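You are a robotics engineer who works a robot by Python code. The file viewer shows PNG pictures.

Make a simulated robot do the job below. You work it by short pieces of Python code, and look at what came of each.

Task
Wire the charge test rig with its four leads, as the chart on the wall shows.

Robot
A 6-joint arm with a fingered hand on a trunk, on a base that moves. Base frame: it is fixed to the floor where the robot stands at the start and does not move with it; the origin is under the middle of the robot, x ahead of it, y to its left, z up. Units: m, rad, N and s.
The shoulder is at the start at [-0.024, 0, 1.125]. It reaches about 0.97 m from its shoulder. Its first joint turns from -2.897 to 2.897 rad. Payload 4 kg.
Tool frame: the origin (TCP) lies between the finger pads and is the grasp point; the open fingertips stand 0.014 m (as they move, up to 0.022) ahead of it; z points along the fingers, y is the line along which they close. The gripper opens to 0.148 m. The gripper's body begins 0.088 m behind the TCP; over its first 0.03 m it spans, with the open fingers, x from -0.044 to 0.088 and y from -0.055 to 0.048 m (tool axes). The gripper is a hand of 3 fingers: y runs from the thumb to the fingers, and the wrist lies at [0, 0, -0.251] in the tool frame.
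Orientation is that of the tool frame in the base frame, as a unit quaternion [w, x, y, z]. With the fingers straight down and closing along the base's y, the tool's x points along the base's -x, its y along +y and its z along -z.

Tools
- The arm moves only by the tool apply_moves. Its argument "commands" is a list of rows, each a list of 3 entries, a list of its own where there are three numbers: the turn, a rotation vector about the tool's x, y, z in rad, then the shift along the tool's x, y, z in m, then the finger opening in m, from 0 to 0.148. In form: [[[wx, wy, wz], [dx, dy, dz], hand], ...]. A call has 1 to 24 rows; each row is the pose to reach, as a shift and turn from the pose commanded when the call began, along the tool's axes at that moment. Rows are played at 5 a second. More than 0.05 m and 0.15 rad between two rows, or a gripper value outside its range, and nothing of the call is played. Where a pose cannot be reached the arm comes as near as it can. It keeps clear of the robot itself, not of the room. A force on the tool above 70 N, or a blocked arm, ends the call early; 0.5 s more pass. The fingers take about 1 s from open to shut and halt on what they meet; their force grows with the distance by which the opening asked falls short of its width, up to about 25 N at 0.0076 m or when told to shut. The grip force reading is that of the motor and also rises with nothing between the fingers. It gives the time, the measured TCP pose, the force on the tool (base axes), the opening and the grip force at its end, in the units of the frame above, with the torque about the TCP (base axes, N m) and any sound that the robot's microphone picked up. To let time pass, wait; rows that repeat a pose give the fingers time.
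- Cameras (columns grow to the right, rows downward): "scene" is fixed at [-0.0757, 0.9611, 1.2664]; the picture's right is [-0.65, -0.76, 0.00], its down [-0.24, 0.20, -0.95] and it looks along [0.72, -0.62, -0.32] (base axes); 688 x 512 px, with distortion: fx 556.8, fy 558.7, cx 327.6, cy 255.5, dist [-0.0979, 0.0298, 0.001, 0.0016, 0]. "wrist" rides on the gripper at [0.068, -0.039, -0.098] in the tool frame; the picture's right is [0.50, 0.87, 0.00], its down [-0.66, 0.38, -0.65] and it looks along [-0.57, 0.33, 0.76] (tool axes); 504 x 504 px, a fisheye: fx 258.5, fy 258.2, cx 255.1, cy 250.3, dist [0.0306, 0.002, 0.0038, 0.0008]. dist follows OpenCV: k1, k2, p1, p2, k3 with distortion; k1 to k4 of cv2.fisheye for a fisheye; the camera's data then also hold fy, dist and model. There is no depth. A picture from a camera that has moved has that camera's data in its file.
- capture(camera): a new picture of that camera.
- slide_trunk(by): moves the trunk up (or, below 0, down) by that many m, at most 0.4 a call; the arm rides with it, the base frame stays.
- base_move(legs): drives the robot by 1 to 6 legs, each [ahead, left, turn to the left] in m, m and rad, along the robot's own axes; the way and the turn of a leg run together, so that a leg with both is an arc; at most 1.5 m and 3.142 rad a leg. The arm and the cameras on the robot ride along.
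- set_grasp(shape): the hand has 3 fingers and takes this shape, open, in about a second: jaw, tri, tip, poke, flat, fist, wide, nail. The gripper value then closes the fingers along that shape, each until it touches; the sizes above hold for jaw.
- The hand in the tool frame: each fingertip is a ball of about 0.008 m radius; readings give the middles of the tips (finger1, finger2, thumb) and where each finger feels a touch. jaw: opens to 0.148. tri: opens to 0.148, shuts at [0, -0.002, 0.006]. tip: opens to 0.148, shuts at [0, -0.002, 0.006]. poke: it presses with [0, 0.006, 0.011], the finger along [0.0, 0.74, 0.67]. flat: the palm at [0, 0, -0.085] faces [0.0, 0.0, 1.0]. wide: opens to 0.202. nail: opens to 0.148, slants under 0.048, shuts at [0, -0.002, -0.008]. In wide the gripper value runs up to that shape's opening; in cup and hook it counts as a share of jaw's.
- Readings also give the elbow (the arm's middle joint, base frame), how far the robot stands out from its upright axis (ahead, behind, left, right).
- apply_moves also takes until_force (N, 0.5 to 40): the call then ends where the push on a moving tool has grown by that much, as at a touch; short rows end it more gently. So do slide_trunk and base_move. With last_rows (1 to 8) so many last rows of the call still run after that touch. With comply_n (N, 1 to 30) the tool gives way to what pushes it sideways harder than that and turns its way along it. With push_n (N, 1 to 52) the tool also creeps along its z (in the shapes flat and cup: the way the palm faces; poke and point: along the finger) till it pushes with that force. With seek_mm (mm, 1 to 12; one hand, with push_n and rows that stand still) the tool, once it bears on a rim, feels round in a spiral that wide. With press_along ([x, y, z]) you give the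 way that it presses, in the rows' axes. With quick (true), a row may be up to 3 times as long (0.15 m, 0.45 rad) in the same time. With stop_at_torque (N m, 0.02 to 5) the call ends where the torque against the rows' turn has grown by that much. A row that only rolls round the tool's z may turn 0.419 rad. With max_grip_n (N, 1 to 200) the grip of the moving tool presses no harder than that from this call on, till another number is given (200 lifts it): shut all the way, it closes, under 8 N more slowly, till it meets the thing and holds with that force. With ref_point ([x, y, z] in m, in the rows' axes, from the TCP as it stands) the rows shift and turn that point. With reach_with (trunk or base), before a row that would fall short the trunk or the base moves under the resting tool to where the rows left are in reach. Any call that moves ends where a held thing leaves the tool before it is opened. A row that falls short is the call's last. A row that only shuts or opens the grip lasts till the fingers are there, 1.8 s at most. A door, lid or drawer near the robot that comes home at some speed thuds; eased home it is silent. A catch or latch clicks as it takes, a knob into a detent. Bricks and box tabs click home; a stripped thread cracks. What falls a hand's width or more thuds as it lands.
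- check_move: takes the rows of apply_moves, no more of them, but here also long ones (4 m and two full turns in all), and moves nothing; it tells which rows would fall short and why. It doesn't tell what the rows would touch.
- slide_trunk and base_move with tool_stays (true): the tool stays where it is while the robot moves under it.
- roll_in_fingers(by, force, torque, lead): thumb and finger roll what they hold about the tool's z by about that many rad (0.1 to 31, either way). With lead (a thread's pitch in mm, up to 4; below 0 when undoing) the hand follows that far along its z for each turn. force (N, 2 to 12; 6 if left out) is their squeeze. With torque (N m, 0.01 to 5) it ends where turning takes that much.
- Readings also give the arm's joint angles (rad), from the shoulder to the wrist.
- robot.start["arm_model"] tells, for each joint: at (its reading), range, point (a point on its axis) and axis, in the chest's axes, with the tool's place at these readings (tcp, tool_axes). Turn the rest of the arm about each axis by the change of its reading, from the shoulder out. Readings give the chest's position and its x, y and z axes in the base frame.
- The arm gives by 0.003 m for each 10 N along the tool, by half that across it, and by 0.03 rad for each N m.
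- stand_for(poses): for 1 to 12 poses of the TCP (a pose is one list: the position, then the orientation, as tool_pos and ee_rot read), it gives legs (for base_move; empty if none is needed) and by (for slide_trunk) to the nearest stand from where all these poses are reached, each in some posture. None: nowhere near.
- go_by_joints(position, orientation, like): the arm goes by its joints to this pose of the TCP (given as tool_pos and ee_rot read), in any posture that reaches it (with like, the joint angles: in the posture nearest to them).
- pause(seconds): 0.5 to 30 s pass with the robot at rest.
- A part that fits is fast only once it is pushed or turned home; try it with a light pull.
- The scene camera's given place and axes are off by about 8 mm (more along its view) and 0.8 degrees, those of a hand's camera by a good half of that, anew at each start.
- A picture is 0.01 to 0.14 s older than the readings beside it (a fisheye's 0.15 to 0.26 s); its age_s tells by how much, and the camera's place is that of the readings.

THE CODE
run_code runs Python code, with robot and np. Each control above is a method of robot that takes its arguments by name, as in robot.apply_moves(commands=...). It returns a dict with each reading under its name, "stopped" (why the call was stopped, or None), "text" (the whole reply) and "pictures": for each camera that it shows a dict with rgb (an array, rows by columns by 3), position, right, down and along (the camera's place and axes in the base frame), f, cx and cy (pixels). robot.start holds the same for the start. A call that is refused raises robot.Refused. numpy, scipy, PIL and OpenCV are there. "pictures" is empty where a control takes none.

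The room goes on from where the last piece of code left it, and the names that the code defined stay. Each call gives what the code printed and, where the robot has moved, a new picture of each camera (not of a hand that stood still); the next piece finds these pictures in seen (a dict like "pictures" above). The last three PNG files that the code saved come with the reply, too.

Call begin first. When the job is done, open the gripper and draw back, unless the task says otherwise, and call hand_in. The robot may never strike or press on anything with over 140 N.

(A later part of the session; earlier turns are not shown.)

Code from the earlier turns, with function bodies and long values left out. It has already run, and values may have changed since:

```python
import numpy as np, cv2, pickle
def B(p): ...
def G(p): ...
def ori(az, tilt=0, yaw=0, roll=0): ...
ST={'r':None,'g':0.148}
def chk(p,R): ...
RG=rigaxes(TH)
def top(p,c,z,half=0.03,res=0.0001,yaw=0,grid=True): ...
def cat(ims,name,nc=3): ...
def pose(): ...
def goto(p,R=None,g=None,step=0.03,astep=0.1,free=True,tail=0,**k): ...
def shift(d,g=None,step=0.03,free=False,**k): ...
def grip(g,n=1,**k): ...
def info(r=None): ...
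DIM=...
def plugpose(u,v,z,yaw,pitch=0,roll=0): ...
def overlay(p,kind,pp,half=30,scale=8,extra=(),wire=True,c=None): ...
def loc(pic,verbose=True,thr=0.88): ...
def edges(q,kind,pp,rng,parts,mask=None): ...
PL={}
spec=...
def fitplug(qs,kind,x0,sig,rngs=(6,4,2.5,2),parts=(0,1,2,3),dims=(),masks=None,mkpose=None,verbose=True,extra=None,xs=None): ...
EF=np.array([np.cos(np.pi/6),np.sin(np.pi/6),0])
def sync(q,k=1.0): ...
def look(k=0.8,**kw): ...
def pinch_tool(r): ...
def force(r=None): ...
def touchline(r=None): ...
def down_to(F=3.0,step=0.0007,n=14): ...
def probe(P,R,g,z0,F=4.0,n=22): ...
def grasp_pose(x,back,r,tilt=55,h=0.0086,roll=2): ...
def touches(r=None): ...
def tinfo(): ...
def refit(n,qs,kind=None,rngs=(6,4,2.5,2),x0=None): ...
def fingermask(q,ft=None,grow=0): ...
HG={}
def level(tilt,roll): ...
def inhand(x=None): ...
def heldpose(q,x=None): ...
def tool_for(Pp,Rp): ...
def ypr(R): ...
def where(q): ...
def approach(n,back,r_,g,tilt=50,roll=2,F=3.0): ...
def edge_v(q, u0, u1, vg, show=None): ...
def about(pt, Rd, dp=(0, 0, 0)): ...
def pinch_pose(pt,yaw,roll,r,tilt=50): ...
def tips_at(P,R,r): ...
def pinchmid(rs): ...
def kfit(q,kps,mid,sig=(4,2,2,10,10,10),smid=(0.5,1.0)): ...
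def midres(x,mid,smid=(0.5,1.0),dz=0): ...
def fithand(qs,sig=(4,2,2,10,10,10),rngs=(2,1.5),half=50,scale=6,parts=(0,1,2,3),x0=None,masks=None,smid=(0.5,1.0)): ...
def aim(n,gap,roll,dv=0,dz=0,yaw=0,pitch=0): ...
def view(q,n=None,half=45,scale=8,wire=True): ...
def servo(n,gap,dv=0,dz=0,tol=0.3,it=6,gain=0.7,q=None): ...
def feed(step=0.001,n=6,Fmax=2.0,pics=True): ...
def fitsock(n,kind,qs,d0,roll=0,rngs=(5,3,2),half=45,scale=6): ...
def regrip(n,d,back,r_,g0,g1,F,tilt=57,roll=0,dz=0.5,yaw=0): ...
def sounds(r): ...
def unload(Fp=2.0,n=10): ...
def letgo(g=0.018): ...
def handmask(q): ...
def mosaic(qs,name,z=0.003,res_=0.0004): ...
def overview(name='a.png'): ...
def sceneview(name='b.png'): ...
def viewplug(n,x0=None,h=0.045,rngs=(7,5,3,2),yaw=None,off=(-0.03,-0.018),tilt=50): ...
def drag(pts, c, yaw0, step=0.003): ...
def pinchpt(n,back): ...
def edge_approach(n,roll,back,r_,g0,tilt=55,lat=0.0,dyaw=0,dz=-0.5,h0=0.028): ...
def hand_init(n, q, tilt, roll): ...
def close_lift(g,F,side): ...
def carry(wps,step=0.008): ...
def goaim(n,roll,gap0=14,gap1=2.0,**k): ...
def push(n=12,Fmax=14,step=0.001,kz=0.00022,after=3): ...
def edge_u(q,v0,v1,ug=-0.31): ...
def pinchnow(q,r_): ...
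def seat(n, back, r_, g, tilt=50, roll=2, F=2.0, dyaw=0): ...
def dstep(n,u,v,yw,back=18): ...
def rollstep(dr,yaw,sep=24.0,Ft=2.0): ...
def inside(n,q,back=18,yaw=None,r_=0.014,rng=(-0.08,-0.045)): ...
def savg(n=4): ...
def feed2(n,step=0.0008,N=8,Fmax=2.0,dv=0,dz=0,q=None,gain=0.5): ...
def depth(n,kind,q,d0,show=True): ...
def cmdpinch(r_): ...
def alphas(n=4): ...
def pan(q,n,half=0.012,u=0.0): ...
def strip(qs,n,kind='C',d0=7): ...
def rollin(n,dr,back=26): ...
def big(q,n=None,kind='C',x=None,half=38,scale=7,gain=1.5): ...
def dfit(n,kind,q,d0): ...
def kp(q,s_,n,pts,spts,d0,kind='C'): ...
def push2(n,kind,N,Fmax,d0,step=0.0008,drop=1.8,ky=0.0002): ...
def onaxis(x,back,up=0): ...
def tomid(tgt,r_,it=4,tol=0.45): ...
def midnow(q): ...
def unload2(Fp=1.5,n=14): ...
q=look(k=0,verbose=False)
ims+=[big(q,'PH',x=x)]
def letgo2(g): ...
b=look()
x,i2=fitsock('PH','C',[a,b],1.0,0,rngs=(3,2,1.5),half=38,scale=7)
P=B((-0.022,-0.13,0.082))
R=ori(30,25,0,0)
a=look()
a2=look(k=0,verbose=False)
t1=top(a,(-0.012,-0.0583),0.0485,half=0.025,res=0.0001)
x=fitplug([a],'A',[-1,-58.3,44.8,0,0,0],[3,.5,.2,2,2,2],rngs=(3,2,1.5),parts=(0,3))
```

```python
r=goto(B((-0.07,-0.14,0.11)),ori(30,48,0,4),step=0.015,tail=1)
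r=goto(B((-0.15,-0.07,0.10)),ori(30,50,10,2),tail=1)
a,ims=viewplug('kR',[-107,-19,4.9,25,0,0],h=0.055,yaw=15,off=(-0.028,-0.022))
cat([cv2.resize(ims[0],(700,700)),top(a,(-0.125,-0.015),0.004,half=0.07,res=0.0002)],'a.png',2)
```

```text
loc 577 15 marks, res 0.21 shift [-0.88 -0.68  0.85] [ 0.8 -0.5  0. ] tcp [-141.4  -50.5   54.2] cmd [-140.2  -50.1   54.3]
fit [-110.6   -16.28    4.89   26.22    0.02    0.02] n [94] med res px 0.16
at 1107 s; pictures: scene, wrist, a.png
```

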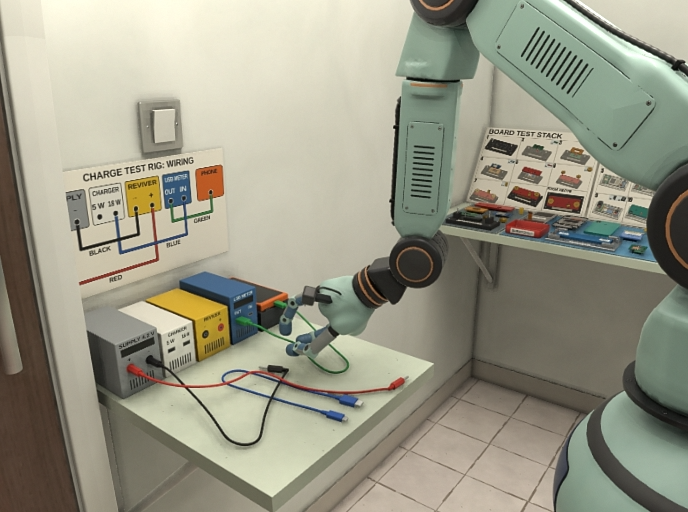

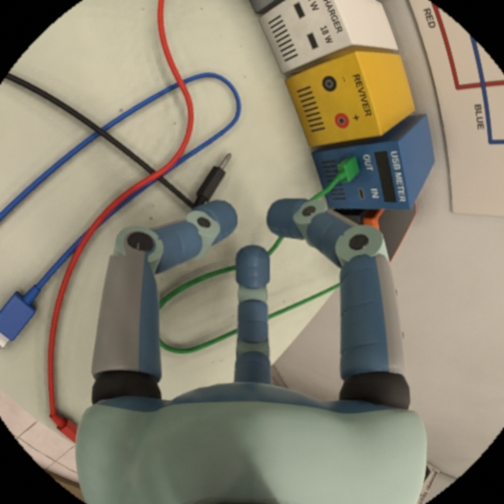

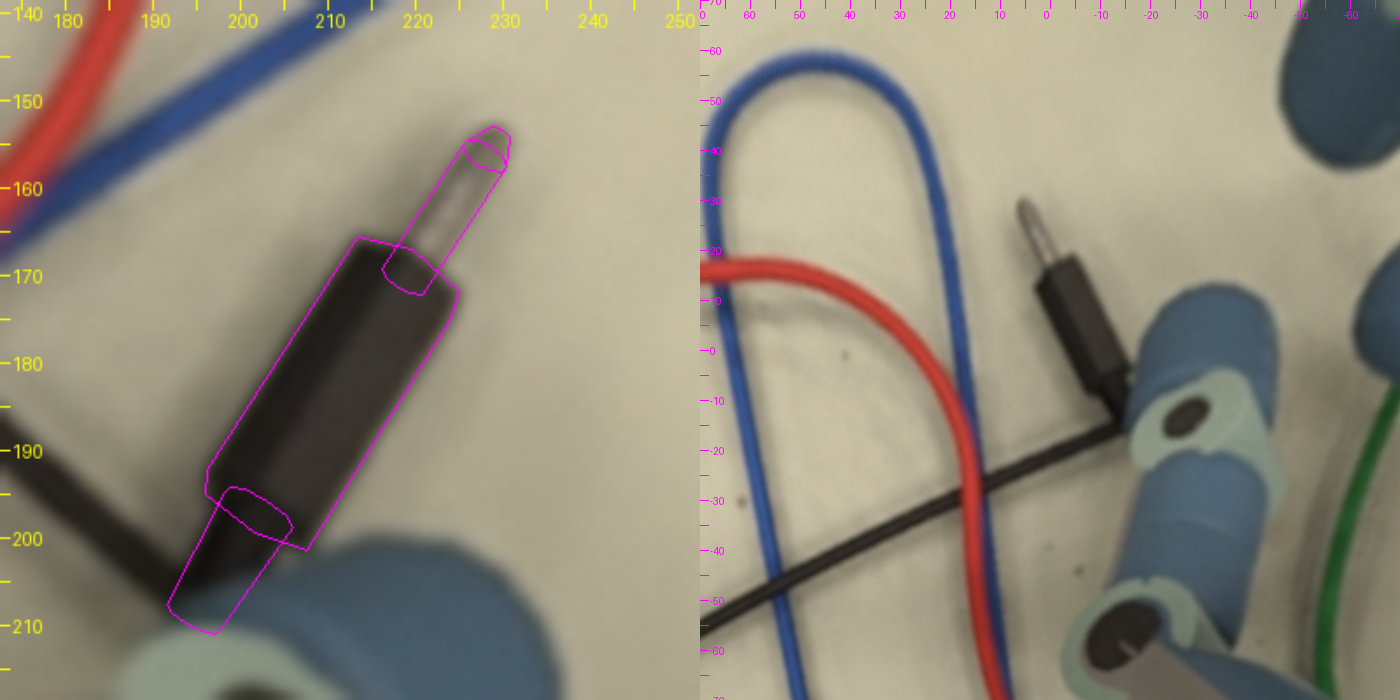

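```python
c=pinchpt('kR',12); P,Rn=pinch_pose((c[0],c[1],8.6),PL['kR'][3],2,0.013,tilt=42); r=goto(P+[0,0,0.022],Rn,g=0.017,step=0.01,tail=1); q=look(k=0.6)
q,ims=seat('kR',12,0.013,0.017,tilt=42)
r=grip(0.006,6,max_grip_n=2.5); info(); tinfo()
r=shift((0,0,-0.0008),tail=2)
b=look(k=0,verbose=False); ims+=refit('kR',[b],rngs=(3,2))
cat(ims,'a.png',2)
```

```text
loc 578 15 marks, res 0.09 shift [-0.01 -2.59  0.88] [  1.4  -3.9 -14.8] tcp [-119.7  -21.    40.1] cmd [-120.5  -20.4   39.2]
fit [-110.5   -16.43    4.89   26.57    0.02   -0.  ] n [83] med res px 0.21
fit [-110.51  -16.53    4.94   25.52    0.01   -0.01] n [84] med res px 0.35
   err [-0.8  0.4]
cmd [-120.6  -21.5   17.8] meas [-120.9  -21.1   18.6] F [0.2 0.6 2.3] w 0.0177 ff 0.1 r [16.  16.6 16.5] z [5.7 6.2 5.1]
    touch: [-, [-0.0148, 0.0023, 0.0151], [-0.0054, -0.0168, 0.0152]]
   tips [[-107.2, -13.6, 25.0], [-116.7, -34.5, 7.8], [-130.0, -9.5, 9.6]] contacts (rig axes, from tip) [None, [0.9, 6.2, -8.6], [3.9, -0.2, -10.6]]
fit [-110.56  -16.37    4.93   26.53    0.01    0.01] n [89] med res px 0.19
   err [0.2 0.5]
cmd [-120.6  -21.5   17.8] meas [-121.   -21.3   18.2] F [0.  0.  0.8] w 0.0089 ff 1.7 r [ 7.7 11.  11. ] z [4.7 5.  5. ]
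    touch: [-, [-0.0085, -0.0005, 0.0076], [-0.0058, -0.0075, 0.0079]]
   tips [[-113.1, -17.3, 19.9], [-117.2, -30.1, 10.6], [-125.7, -12.3, 11.6]] contacts (rig axes, from tip) [None, [-2.7, 5.4, -3.3], [1.9, -6.0, -5.0]]
fit [-109.26  -15.94    4.9    26.97    0.01   -0.  ] n [61] med res px 0.23
at 1117 s; pictures: scene, wrist, a.png
```

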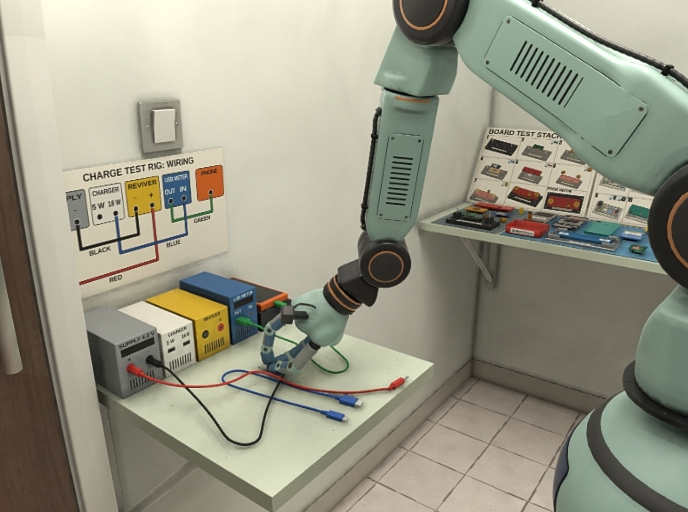

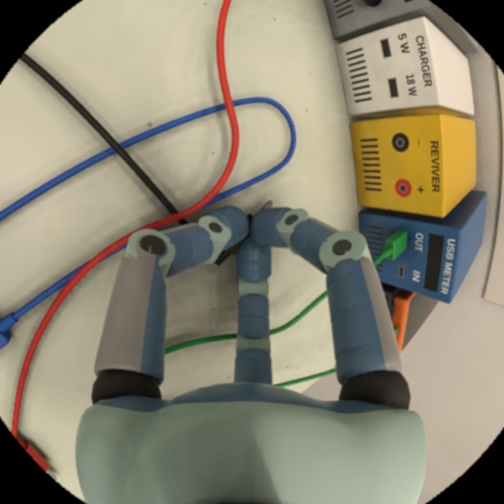

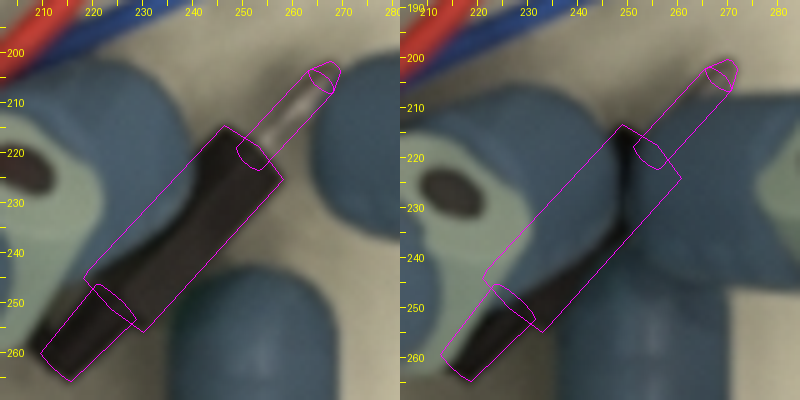

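```python
DR={'c':cmdpinch(0.011)[:2],'y':ypr(pose()[1]@ori(30,42,0,2).T@RG)[0]}; ims=[]
for w in [(-145,-35,18),(-172,-42,5),(-195,-46,-8)]:
    q,i2=dstep('kR',*w,back=13); ims+=i2
    if abs(PL['kR'][3]-w[2])>20: break
r=grip(0.018,3); r=shift((0,0,0.006),step=0.002,tail=1); r=shift((-0.02,-0.015,0.04),step=0.01,tail=2); a=look(); ims+=refit('kR',[a],rngs=(7,5,3,2))
cat(ims,'a.png',4); s_=sceneview()
```

```text
drag (-145, -35, 18) F [ 0.9 -0.1  1.3] ff 2.5 [ 7.7 10.8 11. ] [0, 1, 1]
fit [-130.53  -29.9     4.89   21.61    0.02   -0.01] n [64] med res px 0.28
   tips [[-135.2, -30.9, 20.9], [-140.0, -42.6, 11.1], [-147.0, -24.3, 12.6]] contacts (rig axes, from tip) [None, [-1.9, 5.3, -2.6], [1.8, -4.7, -3.7]]
   shoulder from pinch [14.6  0.2] lag 3.6
drag (-172, -42, 5) F [1.2 0.1 3. ] ff 2.7 [ 7.7 10.  10.4] [0, 1, 1]
fit [-157.53  -40.73    4.87   10.67    0.     -0.01] n [55] med res px 0.56
   tips [[-164.3, -41.8, 19.8], [-171.1, -52.3, 12.1], [-175.1, -34.0, 10.9]] contacts (rig axes, from tip) [None, [-1.1, 5.0, -3.2], [1.5, -5.1, -3.7]]
   shoulder from pinch [13.5 -0.8] lag 5.7
drag (-195, -46, -8) F [ 1.2 -1.   2.6] ff 2.1 [ 7.7 10.  10.4] [0, 1, 1]
fit [-180.01  -47.      4.87   -2.64    0.01   -0.01] n [52] med res px 0.35
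   tips [[-185.1, -47.5, 20.2], [-194.1, -56.2, 12.5], [-194.0, -37.4, 11.3]] contacts (rig axes, from tip) [None, [0.4, 5.0, -3.0], [0.4, -5.7, -3.0]]
   shoulder from pinch [13.7 -0.9] lag 5.4
loc 586 8 marks, res 0.07 shift [ 0.02  0.19 -0.08] [0.8 0.1 0.1] tcp [-214.9  -62.    64.1] cmd [-215.   -61.3   63. ]
fit [-179.76  -47.94    4.89   -9.39    0.02    0.02] n [90] med res px 0.16
at 1128 s; pictures: scene, wrist, a.png, b.png
```

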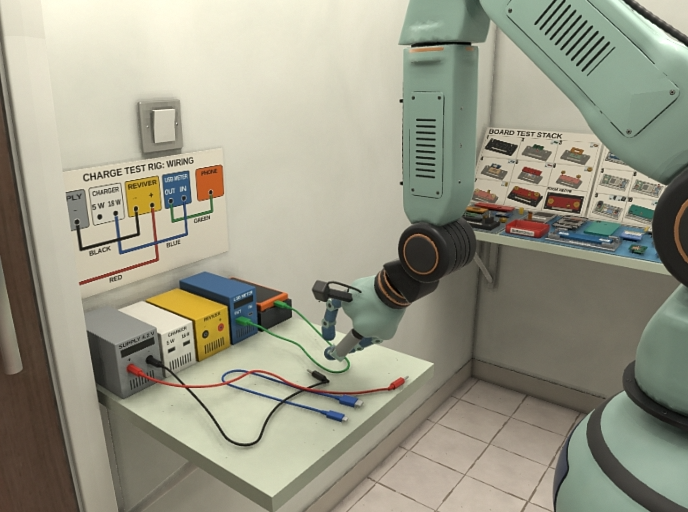

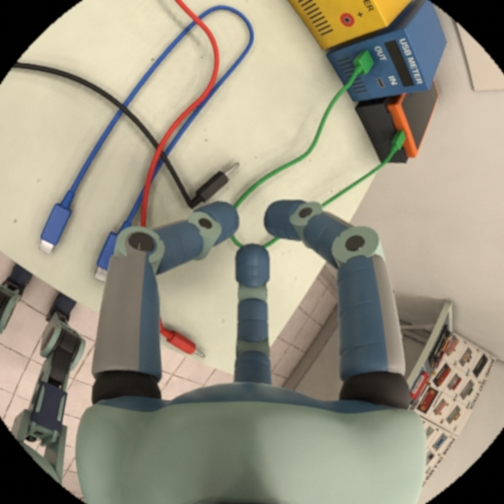

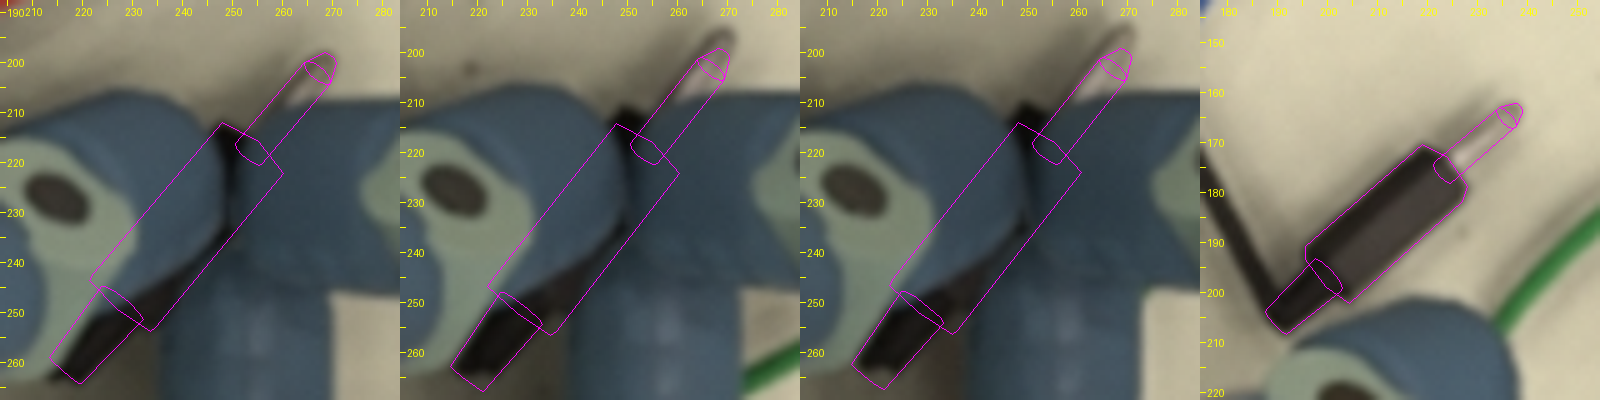

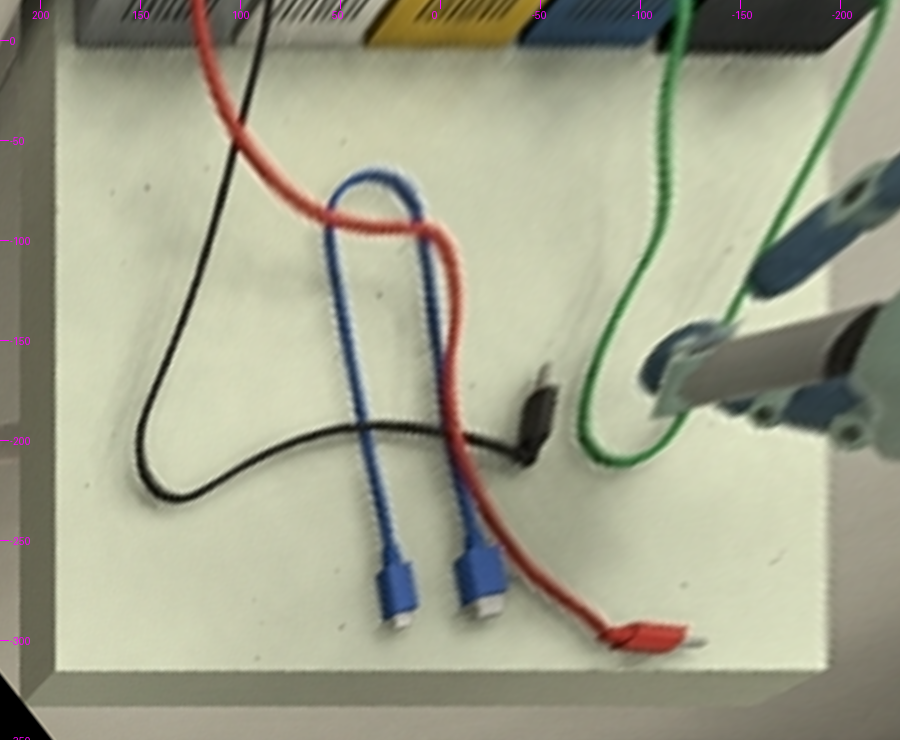

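```python
r=goto(B((-0.26,-0.08,0.085)),ori(30,50,-45,2),tail=1)
a,ims=viewplug('rL',[-302,-114,4.9,-89,0,0],h=0.045,off=(-0.028,-0.022)); print(edge_u(a,-0.18,-0.135), pinchpt('rL',15))
cat([cv2.resize(ims[0],(500,500)),top(a,(-0.295,-0.105),0.002,half=0.05,res=0.0002)],'a.png',2)
```

```text
loc 588 0 marks, res 0.00 shift [0. 0. 0.] [0. 0. 0.] tcp [-323.5  -75.3   44.5] cmd [-323.8  -74.5   44.6]
fit [-299.95 -114.48    4.91  -95.89    0.01   -0.  ] n [88] med res px 0.19
[-309.8 -310.  -309.9 -310. ] [-298.4071  -99.5628]
at 1132 s; pictures: scene, wrist, a.png
```

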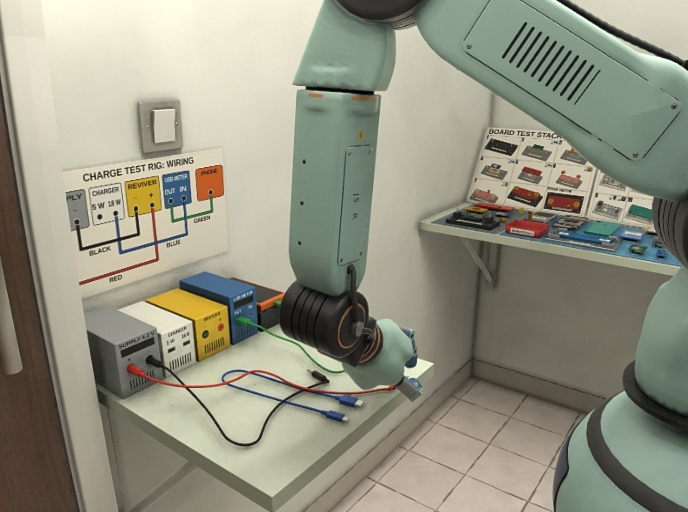

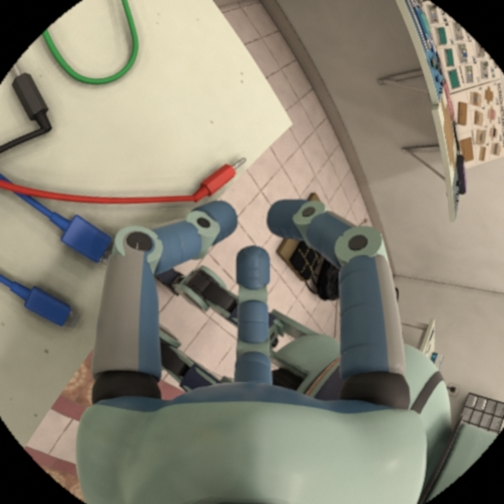

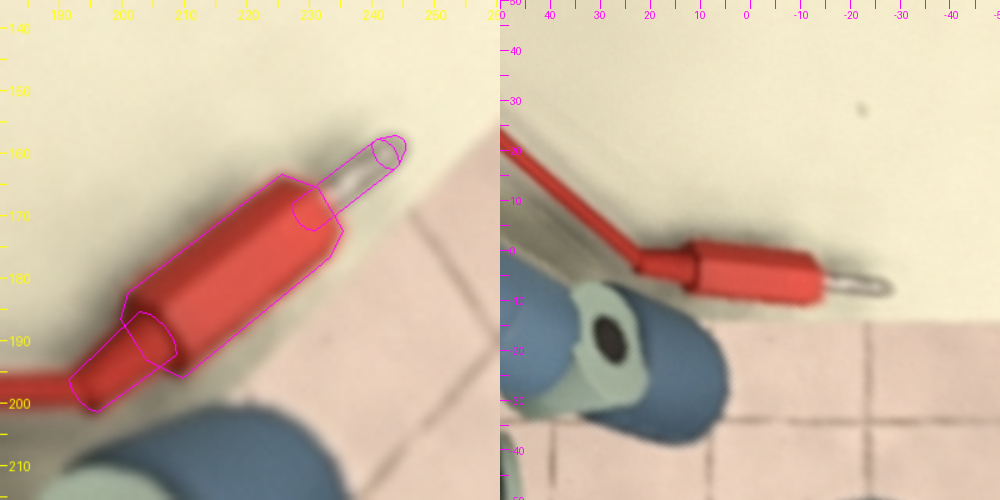

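```python
c=pinchpt('rL',12); P,Rn=pinch_pose((c[0],c[1],8.6),PL['rL'][3],2,0.013,tilt=48); r=goto(P+[0,0,0.02],Rn,g=0.017,step=0.01,tail=1); q=look(k=0.6)
q,ims=seat('rL',12,0.013,0.017,tilt=48)
r=grip(0.006,6,max_grip_n=2.5); info(); tinfo()
b=look(k=0,verbose=False); ims+=refit('rL',[b],rngs=(3,2)); eu=np.median(edge_u(b,-0.18,-0.14)); d=pinchpt('rL',12)[0]-eu; print('inside',d)
DR={'c':cmdpinch(0.011)[:2],'y':ypr(pose()[1]@ori(30,48,0,2).T@RG)[0]}
q,i2=dstep('rL',DR['c'][0]-(d-4.0),DR['c'][1]+3,-90,back=12); ims+=i2
eu=np.median(edge_u(q,-0.18,-0.14)); print('inside',pinchpt('rL',12)[0]-eu,pinchpt('rL',19)[0]-eu)
cat(ims,'a.png',3)
```

```text
loc 589 0 marks, res 0.00 shift [0. 0. 0.] [0. 0. 0.] tcp [-300.4 -102.3   38.3] cmd [-299.3 -102.    37.6]
fit [-301.39 -113.87    4.93  -96.23    0.      0.02] n [84] med res px 0.26
fit [-301.63 -113.92    4.92  -95.82    0.02    0.01] n [90] med res px 0.29
   err [-0.3 -0.8]
cmd [-300.6 -102.1   18. ] meas [-300.4 -100.5   19.9] F [0.8 0.  3.6] w 0.0163 ff 0.1 r [16.1 15.5 16.1] z [6.  6.4 5.8]
    touch: [-, -, [-0.005, -0.0173, 0.015]]
   tips [[-302.2, -115.6, 27.8], [-313.4, -98.7, 9.5], [-286.3, -100.5, 10.1]] contacts (rig axes, from tip) [None, None, [-1.3, -3.8, -9.5]]
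fit [-302.4  -113.13    4.93  -96.12    0.03    0.02] n [87] med res px 0.40
   err [0.  0.4]
cmd [-300.6 -102.1   18. ] meas [-298.7 -101.7   17.9] F [0.1 0.4 1.4] w 0.0072 ff 1.7 r [ 7.5 12.8 12.1] z [5.  5.8 6.1]
    touch: [-, [-0.0106, 0.0006, 0.0084], [-0.0058, -0.0085, 0.0091]]
   tips [[-299.4, -110.4, 20.1], [-310.0, -101.0, 9.5], [-287.9, -103.6, 9.9]] contacts (rig axes, from tip) [None, [5.8, -0.3, -4.0], [-6.0, 0.8, -4.9]]
fit [-301.62 -113.2     4.92  -95.09   -0.      0.02] n [58] med res px 0.63
inside 10.343706985272206
drag (np.float64(-306.7911141385954), np.float64(-99.87278384807317), -90) F [-0.4 -0.2  0.5] ff 2.7 [ 5.7 12.7 11.2] [0, 1, 1]
fit [-307.93 -111.31    4.93  -89.21    0.01    0.02] n [62] med res px 0.35
   tips [[-306.9, -104.0, 20.6], [-318.3, -98.0, 10.7], [-297.1, -97.7, 11.0]] contacts (rig axes, from tip) [None, [6.0, 0.6, -2.1], [-5.0, 0.5, -2.4]]
   shoulder from pinch [13.7 -1.4] lag 0.8
inside 3.5512058268334386 3.455168283635601
at 1143 s; pictures: scene, wrist, a.png
```

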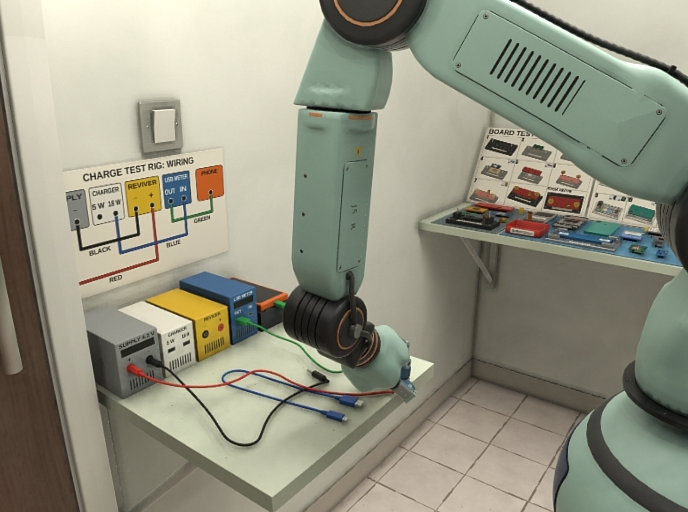

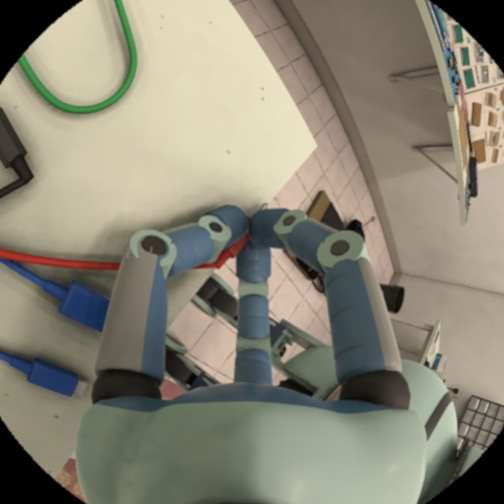

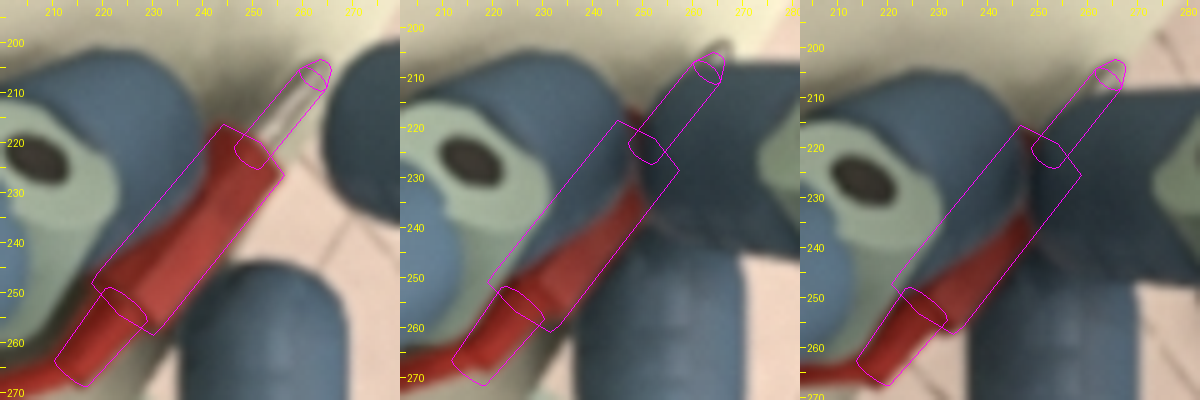

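```python
import inspect
import dis
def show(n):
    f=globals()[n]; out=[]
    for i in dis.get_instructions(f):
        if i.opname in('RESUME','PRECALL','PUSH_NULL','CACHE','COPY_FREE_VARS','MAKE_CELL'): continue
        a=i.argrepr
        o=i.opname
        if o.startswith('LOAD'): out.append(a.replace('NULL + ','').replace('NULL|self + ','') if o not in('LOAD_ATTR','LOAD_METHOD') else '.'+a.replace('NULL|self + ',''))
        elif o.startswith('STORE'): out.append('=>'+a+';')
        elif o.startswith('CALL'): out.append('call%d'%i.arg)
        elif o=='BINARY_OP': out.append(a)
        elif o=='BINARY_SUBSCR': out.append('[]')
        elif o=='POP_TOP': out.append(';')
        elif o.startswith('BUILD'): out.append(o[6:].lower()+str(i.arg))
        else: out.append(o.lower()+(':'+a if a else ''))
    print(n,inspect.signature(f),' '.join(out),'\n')
for n in ['edge_approach','hand_init','close_lift','carry','goaim','pinch_pose','pinchpt','inhand','heldpose','tool_for','seat','dstep','drag','viewplug']: show(n)
print(PL); print(HG); print(DIM); print(spec)
```

```text
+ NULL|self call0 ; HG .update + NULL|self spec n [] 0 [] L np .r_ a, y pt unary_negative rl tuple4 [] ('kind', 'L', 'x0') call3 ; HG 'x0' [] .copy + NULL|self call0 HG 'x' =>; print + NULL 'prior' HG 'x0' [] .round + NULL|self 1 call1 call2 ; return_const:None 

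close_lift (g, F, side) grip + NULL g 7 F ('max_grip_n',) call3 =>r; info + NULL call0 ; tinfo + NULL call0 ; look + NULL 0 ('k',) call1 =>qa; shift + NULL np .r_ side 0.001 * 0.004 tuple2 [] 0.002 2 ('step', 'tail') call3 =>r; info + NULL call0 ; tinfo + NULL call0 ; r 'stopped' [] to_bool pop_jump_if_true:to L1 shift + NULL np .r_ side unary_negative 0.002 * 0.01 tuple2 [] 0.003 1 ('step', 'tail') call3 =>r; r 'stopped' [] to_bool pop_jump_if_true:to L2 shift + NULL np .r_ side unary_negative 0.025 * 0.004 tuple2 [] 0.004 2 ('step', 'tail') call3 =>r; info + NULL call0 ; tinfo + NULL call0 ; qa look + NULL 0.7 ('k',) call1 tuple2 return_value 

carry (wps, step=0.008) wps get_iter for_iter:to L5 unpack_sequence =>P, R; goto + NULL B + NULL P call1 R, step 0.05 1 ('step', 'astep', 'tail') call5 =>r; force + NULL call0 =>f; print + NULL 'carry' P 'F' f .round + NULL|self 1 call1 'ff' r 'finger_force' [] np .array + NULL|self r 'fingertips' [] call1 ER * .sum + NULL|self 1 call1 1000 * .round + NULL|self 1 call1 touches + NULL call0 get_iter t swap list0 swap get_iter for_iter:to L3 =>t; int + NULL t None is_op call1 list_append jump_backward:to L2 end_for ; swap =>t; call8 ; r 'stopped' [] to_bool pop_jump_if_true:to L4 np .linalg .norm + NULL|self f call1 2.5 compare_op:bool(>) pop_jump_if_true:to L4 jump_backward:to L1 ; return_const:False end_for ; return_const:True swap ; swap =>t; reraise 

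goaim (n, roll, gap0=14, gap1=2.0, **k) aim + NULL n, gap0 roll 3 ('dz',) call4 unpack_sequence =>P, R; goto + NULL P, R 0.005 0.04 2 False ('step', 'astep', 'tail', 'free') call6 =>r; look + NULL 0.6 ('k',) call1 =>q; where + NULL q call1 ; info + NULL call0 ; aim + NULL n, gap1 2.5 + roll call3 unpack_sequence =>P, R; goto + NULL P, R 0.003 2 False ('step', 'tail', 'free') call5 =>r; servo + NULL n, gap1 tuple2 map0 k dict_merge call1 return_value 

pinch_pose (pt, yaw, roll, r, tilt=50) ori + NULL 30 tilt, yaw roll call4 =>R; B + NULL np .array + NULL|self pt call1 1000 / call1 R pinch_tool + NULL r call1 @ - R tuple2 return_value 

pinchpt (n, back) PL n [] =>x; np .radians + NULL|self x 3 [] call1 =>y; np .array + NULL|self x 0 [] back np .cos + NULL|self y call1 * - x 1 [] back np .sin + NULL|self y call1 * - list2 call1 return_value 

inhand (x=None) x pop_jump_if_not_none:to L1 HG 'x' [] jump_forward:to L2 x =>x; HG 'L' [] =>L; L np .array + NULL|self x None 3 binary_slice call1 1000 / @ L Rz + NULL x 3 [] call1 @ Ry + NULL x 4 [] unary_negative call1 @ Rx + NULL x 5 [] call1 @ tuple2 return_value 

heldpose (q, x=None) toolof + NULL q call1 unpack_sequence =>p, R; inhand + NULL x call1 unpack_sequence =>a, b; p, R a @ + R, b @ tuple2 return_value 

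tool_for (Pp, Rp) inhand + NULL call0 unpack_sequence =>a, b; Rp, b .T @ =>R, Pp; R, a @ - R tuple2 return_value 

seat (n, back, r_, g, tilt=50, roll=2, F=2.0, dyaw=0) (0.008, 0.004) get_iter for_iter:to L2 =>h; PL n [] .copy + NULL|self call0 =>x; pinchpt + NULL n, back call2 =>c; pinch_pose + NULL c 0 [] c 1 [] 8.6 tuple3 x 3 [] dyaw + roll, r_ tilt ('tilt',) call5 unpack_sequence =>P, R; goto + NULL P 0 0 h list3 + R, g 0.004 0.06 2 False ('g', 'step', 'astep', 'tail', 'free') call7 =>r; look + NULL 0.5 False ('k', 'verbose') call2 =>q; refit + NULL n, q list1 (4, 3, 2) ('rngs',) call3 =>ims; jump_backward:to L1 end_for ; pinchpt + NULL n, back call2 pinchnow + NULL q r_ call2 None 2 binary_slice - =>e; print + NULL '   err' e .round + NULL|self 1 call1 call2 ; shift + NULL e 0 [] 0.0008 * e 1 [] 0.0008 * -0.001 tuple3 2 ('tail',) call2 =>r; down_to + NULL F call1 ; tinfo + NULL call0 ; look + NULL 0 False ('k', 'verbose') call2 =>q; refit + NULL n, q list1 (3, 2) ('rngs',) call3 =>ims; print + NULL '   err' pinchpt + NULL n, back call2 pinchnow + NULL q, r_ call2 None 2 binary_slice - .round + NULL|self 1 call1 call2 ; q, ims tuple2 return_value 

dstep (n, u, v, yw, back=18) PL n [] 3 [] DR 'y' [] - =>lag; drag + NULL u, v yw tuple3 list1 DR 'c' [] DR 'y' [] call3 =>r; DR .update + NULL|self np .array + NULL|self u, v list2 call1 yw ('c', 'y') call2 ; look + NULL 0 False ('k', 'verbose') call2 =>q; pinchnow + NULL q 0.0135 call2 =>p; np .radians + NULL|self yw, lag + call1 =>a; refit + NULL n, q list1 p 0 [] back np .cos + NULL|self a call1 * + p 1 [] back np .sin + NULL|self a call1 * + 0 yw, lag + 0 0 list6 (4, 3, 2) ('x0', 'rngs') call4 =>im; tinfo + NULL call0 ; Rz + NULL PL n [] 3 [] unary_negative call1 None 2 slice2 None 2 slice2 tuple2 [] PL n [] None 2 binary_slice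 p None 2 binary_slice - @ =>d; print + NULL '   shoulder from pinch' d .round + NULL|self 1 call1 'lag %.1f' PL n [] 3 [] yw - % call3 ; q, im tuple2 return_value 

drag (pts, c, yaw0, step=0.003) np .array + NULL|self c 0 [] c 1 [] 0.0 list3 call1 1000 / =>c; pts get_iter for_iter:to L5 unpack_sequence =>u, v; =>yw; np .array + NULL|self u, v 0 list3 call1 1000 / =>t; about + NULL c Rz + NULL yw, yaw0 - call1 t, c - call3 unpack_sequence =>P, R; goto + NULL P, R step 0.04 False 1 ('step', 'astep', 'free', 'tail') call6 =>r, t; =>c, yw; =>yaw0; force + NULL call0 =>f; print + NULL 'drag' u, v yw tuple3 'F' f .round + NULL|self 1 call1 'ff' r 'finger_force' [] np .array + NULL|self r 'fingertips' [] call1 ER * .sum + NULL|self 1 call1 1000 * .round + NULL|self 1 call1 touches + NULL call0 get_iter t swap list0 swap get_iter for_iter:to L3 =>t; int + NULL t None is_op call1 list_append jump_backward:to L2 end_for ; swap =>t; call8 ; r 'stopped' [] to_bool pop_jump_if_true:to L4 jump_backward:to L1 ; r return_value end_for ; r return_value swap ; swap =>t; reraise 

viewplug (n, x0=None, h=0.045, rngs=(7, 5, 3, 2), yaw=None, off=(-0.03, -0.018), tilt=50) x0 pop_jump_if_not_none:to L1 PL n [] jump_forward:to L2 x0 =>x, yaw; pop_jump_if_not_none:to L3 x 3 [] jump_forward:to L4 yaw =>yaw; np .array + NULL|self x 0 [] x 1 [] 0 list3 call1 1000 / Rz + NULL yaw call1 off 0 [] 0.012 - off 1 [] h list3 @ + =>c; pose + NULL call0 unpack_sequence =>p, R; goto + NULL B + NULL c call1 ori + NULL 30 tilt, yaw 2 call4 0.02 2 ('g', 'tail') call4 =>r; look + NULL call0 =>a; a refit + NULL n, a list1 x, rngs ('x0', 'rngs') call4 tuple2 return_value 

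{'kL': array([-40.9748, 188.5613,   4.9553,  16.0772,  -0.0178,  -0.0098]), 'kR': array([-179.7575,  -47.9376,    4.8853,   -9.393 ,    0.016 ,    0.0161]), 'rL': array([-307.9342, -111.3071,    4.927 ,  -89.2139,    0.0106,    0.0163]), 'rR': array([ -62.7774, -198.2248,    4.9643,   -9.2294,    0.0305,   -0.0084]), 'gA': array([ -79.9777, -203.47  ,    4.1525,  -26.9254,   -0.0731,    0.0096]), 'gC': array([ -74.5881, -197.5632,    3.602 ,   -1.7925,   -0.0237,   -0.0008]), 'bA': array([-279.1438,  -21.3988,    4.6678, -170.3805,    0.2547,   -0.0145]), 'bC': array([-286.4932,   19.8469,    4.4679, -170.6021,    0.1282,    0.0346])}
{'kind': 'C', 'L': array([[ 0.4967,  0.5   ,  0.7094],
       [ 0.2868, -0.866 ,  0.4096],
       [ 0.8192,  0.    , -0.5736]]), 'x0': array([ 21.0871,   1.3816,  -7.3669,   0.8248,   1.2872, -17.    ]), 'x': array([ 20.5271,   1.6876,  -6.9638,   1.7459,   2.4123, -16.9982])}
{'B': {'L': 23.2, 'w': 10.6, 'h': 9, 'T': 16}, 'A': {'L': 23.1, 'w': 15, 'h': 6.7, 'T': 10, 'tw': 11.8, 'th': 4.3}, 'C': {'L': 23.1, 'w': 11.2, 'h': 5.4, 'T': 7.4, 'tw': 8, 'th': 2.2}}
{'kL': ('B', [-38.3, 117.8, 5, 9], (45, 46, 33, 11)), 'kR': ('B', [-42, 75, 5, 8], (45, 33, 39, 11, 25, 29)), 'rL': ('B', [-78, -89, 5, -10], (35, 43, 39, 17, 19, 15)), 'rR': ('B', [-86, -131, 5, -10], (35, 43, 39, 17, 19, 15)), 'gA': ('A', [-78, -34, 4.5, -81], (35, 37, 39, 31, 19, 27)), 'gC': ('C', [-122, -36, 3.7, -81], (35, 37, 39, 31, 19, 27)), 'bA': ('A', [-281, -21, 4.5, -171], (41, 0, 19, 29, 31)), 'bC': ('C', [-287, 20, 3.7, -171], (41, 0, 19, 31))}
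at 1143 s; pictures: none, as the robot has not moved
```

```python
for n in ['edge_approach','hand_init','pinch_tool','pinchnow','kfit']: show(n)
r=grip(0.02,3); info(); tinfo()
r=shift((0,0,0.012),step=0.004,tail=2); q=look()
ims=refit('rL',[q],rngs=(4,3,2))
print(edge_u(q,-0.18,-0.14))
cat(ims+[top(q,(-0.3,-0.11),0.0,half=0.05,res=0.0002)],'a.png',2)
```

```text
edge_approach (n, roll, back, r_, g0, tilt=55, lat=0.0, dyaw=0, dz=-0.5, h0=0.028) spec n [] 0 [] =>kind; back dyaw dz kind lat n r_ roll tilt tuple9 <code object target at 0x7fbc111f7230, file "code62", line 5> make_function set_function_attribute:closure =>target; target call0 unpack_sequence =>P, R; print + NULL tips_at + NULL P, R 0.008 g0 2 / + call3 .round + NULL|self 1 call1 .tolist + NULL|self call0 tips_at + NULL P, R r_ call3 .round + NULL|self 1 call1 .tolist + NULL|self call0 call2 ; goto + NULL P 0 0 h0 list3 + R, g0 0.01 0.08 2 False ('g', 'step', 'astep', 'tail', 'free') call7 =>r; look + NULL 0.6 ('k',) call1 =>q; goto + NULL P list0 (0, 0, 0.008) list_extend + R 0.005 2 False ('step', 'tail', 'free') call5 =>r; look + NULL 0.6 ('k',) call1 =>q; goto + NULL P list0 (0, 0, 0.002) list_extend + R 0.002 3 False ('step', 'tail', 'free') call5 =>r; info + NULL call0 ; range + NULL 3 call1 get_iter extended_arg for_iter:to L7 =>i; look + NULL 0 False ('k', 'verbose') call2 =>q; PL n [] 3 [] =>y0; refit + NULL n q list1 (4, 3, 2) ('rngs',) call3 =>ims; PL n [] 3 [] y0 + 2 / PL n [] 3 =>; G + NULL target call0 0 [] call1 G + NULL toolof + NULL q call1 0 [] call1 - =>e; print + NULL '   err' e 1000 * .round + NULL|self 1 call1 'F' force + NULL call0 .round + NULL|self 1 call1 touches + NULL call0 get_iter t swap list0 swap get_iter for_iter:to L3 =>t; int + NULL t None is_op call1 list_append jump_backward:to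 L2 end_for ; swap =>t; call5 ; force + NULL call0 2 [] 1.0 compare_op:bool(>) pop_jump_if_false:to L4 max + NULL e 2 [] 0 call2 e 2 =>; np .abs + NULL|self e call1 .max + NULL|self call0 0.0006 compare_op:bool(<) pop_jump_if_true:to L5 i 2 compare_op:bool(==) pop_jump_if_false:to L6 ; jump_forward:to L8 shift + NULL e 0.8 * 0.001 3 ('step', 'tail') call3 =>r; extended_arg jump_backward:to L1 end_for ; info + NULL call0 ; tinfo + NULL call0 ; q ims tuple2 return_value swap ; swap =>t; reraise 

hand_init (n, q, tilt, roll) toolof + NULL q call1 unpack_sequence =>p, R; plugpose + NULL PL n [] call0 unpack_sequence =>Pp, Rp; level + NULL tilt, roll call2 =>L; L .T R .T @ Pp, p - @ 1000 * =>a; Rot .from_matrix + NULL|self L .T R .T @ Rp @ call1 .as_euler + NULL|self 'ZYX' True ('degrees',) call2 unpack_sequence =>y, pt; =>rl; HG .clear + NULL|self call0 ; HG .update + NULL|self spec n [] 0 [] L np .r_ a, y pt unary_negative rl tuple4 [] ('kind', 'L', 'x0') call3 ; HG 'x0' [] .copy + NULL|self call0 HG 'x' =>; print + NULL 'prior' HG 'x0' [] .round + NULL|self 1 call1 call2 ; return_const:None 

pinch_tool (r) r unary_negative 2 / EF * np .array + NULL|self list0 (0, 0, 0.006) list_extend call1 + return_value 

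pinchnow (q, r_) G + NULL toolof + NULL q call1 0 [] toolof + NULL q call1 1 [] pinch_tool + NULL r_ call1 @ + call1 1000 * return_value 

kfit (q, kps, mid, sig=(4, 2, 2, 10, 10, 10), smid=(0.5, 1.0)) np .array + NULL|self HG 'x0' [] float call2 =>x0; kps mid q sig smid x0 tuple6 <code object f at 0x7fbc11b5f860, file "<string>", line 10> make_function set_function_attribute:closure =>f; least_squares + NULL f x0 call2 =>s, s; .x HG 'x' =>; print + NULL 'kfit' s .x .round + NULL|self 2 call1 s .fun .round + NULL|self 1 call1 call3 ; return_const:None 

cmd [-307.1  -99.1   18. ] meas [-307.3  -96.8   18.8] F [-0.6 -0.1  2. ] w 0.0216 ff 0.1 r [17.9 18.4 18.1] z [5.9 5.9 4.7]
    touch: [-, -, [-0.0046, -0.0187, 0.0136]]
   tips [[-307.4, -113.2, 28.1], [-322.7, -94.8, 7.3], [-291.4, -94.2, 9.3]] contacts (rig axes, from tip) [None, None, [-1.4, -3.8, -9.1]]
loc 595 0 marks, res 0.00 shift [0. 0. 0.] [0. 0. 0.] tcp [-307.3  -98.4   29.1] cmd [-307.1  -99.1   30. ]
fit [-307.06 -109.5     4.92  -91.18    0.02   -0.  ] n [79] med res px 0.14
[-310.9 -311.  -311.  -311.1]
Traceback (most recent call last):
  File "code174", line 6, in <module>
    cat(ims+[top(q,(-0.3,-0.11),0.0,half=0.05,res=0.0002)],'a.png',2)
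    ~~~^^^^^^^^^^^^^^^^^^^^^^^^^^^^^^^^^^^^^^^^^^^^^^^^^^^^^^^^^^^^^^
  File "code18", line 16, in cat
    Image.fromarray(np.vstack([np.hstack(ims[i:i+nc]) for i in range(0,len(ims),nc)])).save(name)
                               ~~~~~~~~~^^^^^^^^^^^^^
ValueError: all the input array dimensions except for the concatenation axis must match exactly, but along dimension 0, the array at index 0 has size 400 and the array at index 1 has size 500
at 1146 s; pictures: scene, wrist
```

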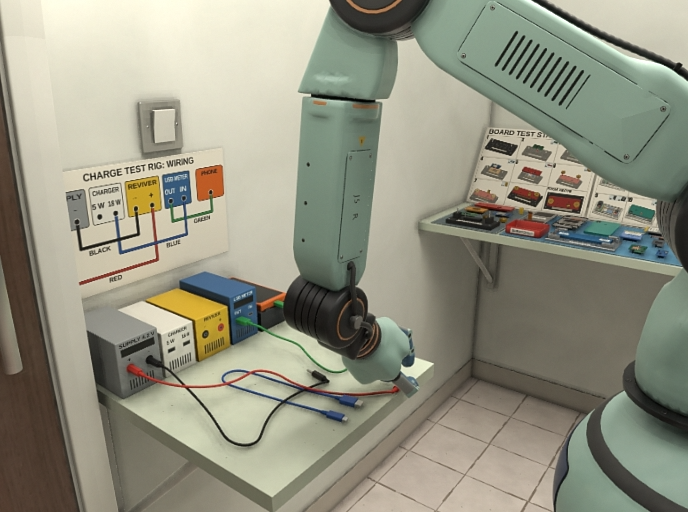

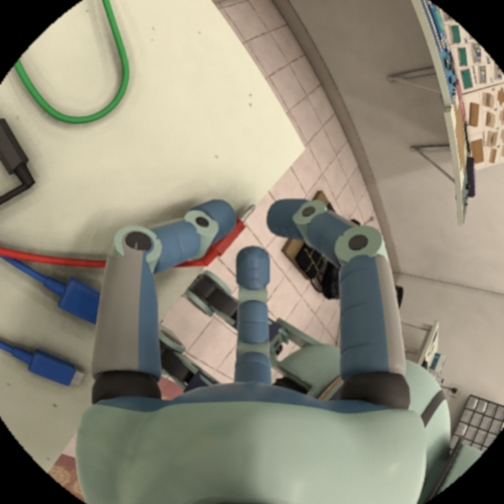

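```python
q1,ims=edge_approach('rL',roll=25,back=19,r_=0.0125,g0=0.02)
print(PL['rL'],edge_u(q1,-0.18,-0.14))
cat(ims,'a.png',1)
```

```text
[[-315.3, -104.2, 22.4], [-319.8, -88.7, -4.2], [-291.6, -89.2, 8.9]] [[-313.4, -101.1, 18.3], [-316.5, -90.3, -0.2], [-296.9, -90.7, 9.0]]
loc 596 0 marks, res 0.00 shift [0. 0. 0.] [0. 0. 0.] tcp [-310.4  -88.3   39.2] cmd [-310.3  -89.1   40.2]
loc 597 0 marks, res 0.00 shift [0. 0. 0.] [0. 0. 0.] tcp [-311.4  -90.    20.2] cmd [-310.3  -89.1   20.2]
cmd [-310.3  -89.1   14.2] meas [-310.   -87.9   15.4] F [ 0.4 -0.4 -0.1] w 0.0208 ff 0.1 r [17.9 18.5 18.9] z [5.9 6.  5.3]
fit [-307.21 -108.15    4.96  -92.93    0.03   -0.01] n [104] med res px 0.27
   err [ 0.3  0.9 -2.6] F [ 0.4 -0.4 -0.1] [0, 0, 0]
fit [-306.4  -109.51    4.93  -92.73    0.03   -0.  ] n [106] med res px 0.18
   err [ 0.2  0.  -0.2] F [-0.  -0.4 -0.1] [0, 0, 0]
cmd [-310.   -88.4   12.1] meas [-308.6  -88.7   11.7] F [-0.  -0.4 -0.1] w 0.0208 ff 0.1 r [17.9 18.5 18.9] z [5.9 6.  5.3]
   tips [[-313.4, -103.7, 22.0], [-319.2, -88.6, -4.6], [-289.2, -87.8, 8.5]] contacts (rig axes, from tip) [None, None, None]
[-306.4019 -109.514     4.933   -92.3933    0.025    -0.0029] [-316.7 -310.9 -310.9 -310.8]
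at 1152 s; pictures: scene, wrist, a.png
```

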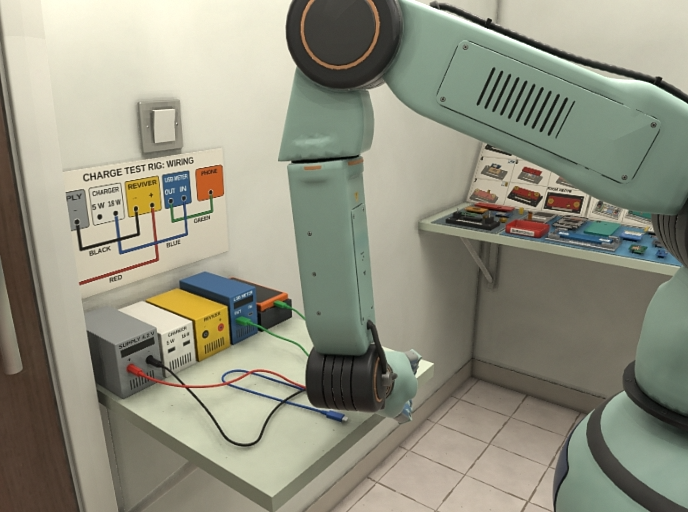

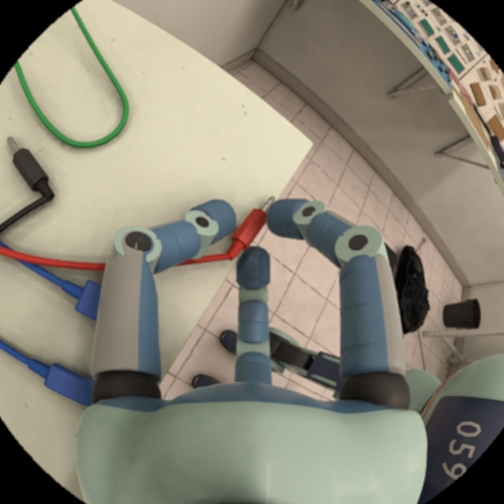

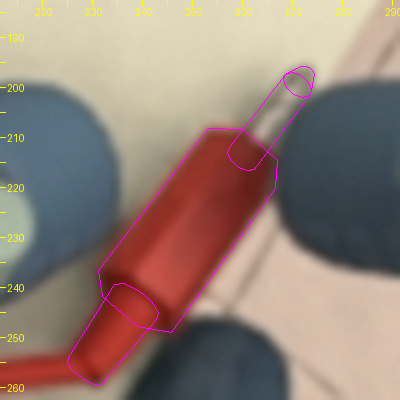

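```python
r=shift((-0.0015,0,0),step=0.001,tail=2)
q1=look(k=0,verbose=False); ims=refit('rL',[q1],rngs=(3,2))
PL['rL'][0]-=1.5
hand_init('rL',q1,55,0)
qa,qb=close_lift(0.007,6,np.array([-1,0]))
cat([view(qa,half=45,scale=6),view(qb,half=45,scale=6)],'a.png',2)
```

```text
fit [-306.58 -109.89    4.92  -92.79    0.02   -0.  ] n [98] med res px 0.15
prior [ 19.5   1.   -8.5  -1.4   0.7 -24.8]
cmd [-311.5  -88.4   12.1] meas [-311.7  -89.6   11.8] F [ 0.1  0.  -0. ] w 0.0101 ff 4.4 r [ 9.2 13.3 12.5] z [2.9 5.9 5.7]
    touch: [[0.003, 0.0017, 0.0081], [-0.0079, 0.002, 0.0067], [-0.0028, -0.0066, 0.0052]]
   tips [[-314.4, -97.2, 17.2], [-319.1, -90.8, -0.7], [-298.4, -91.0, 8.8]] contacts (rig axes, from tip) [[3.3, -1.0, -7.0], [5.7, -0.8, 2.3], [-6.2, 0.3, -2.2]]
loc 601 0 marks, res 0.00 shift [0. 0. 0.] [0. 0. 0.] tcp [-312.3  -90.3   12.2] cmd [-311.5  -88.4   12.1]
cmd [-312.5  -88.4   16.1] meas [-310.   -89.1   17.4] F [-0.4  0.1  0.1] w 0.0101 ff 5.4 r [ 8.5 13.1 11.8] z [4.2 4.5 5.7]
    touch: [[0.0016, 0.0025, 0.0071], [-0.0086, 0.002, 0.0061], [-0.0029, -0.0073, 0.0068]]
   tips [[-312.1, -97.3, 21.5], [-316.4, -88.5, 5.1], [-297.4, -90.6, 14.2]] contacts (rig axes, from tip) [[1.6, 0.9, -6.4], [4.6, -1.8, 1.8], [-4.5, -0.7, -2.9]]
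cmd [-285.5  -88.4   30.1] meas [-285.6  -88.    29.5] F [ 0. -0.  0.] w 0.0102 ff 5.9 r [ 7.6 12.4 13.1] z [3.6 5.1 5.3]
    touch: [[0.0009, 0.0009, 0.0066], [-0.0077, 0.0013, 0.004], [-0.0031, -0.008, 0.0047]]
   tips [[-287.0, -95.2, 33.5], [-291.9, -88.4, 17.7], [-271.7, -89.0, 26.9]] contacts (rig axes, from tip) [[2.2, 1.1, -6.6], [4.8, 0.6, 3.2], [-5.5, 0.8, -2.6]]
loc 602 0 marks, res 0.00 shift [0. 0. 0.] [0. 0. 0.] tcp [-285.9  -89.1   29.4] cmd [-285.5  -88.4   30.1]
at 1159 s; pictures: scene, wrist, a.png
```

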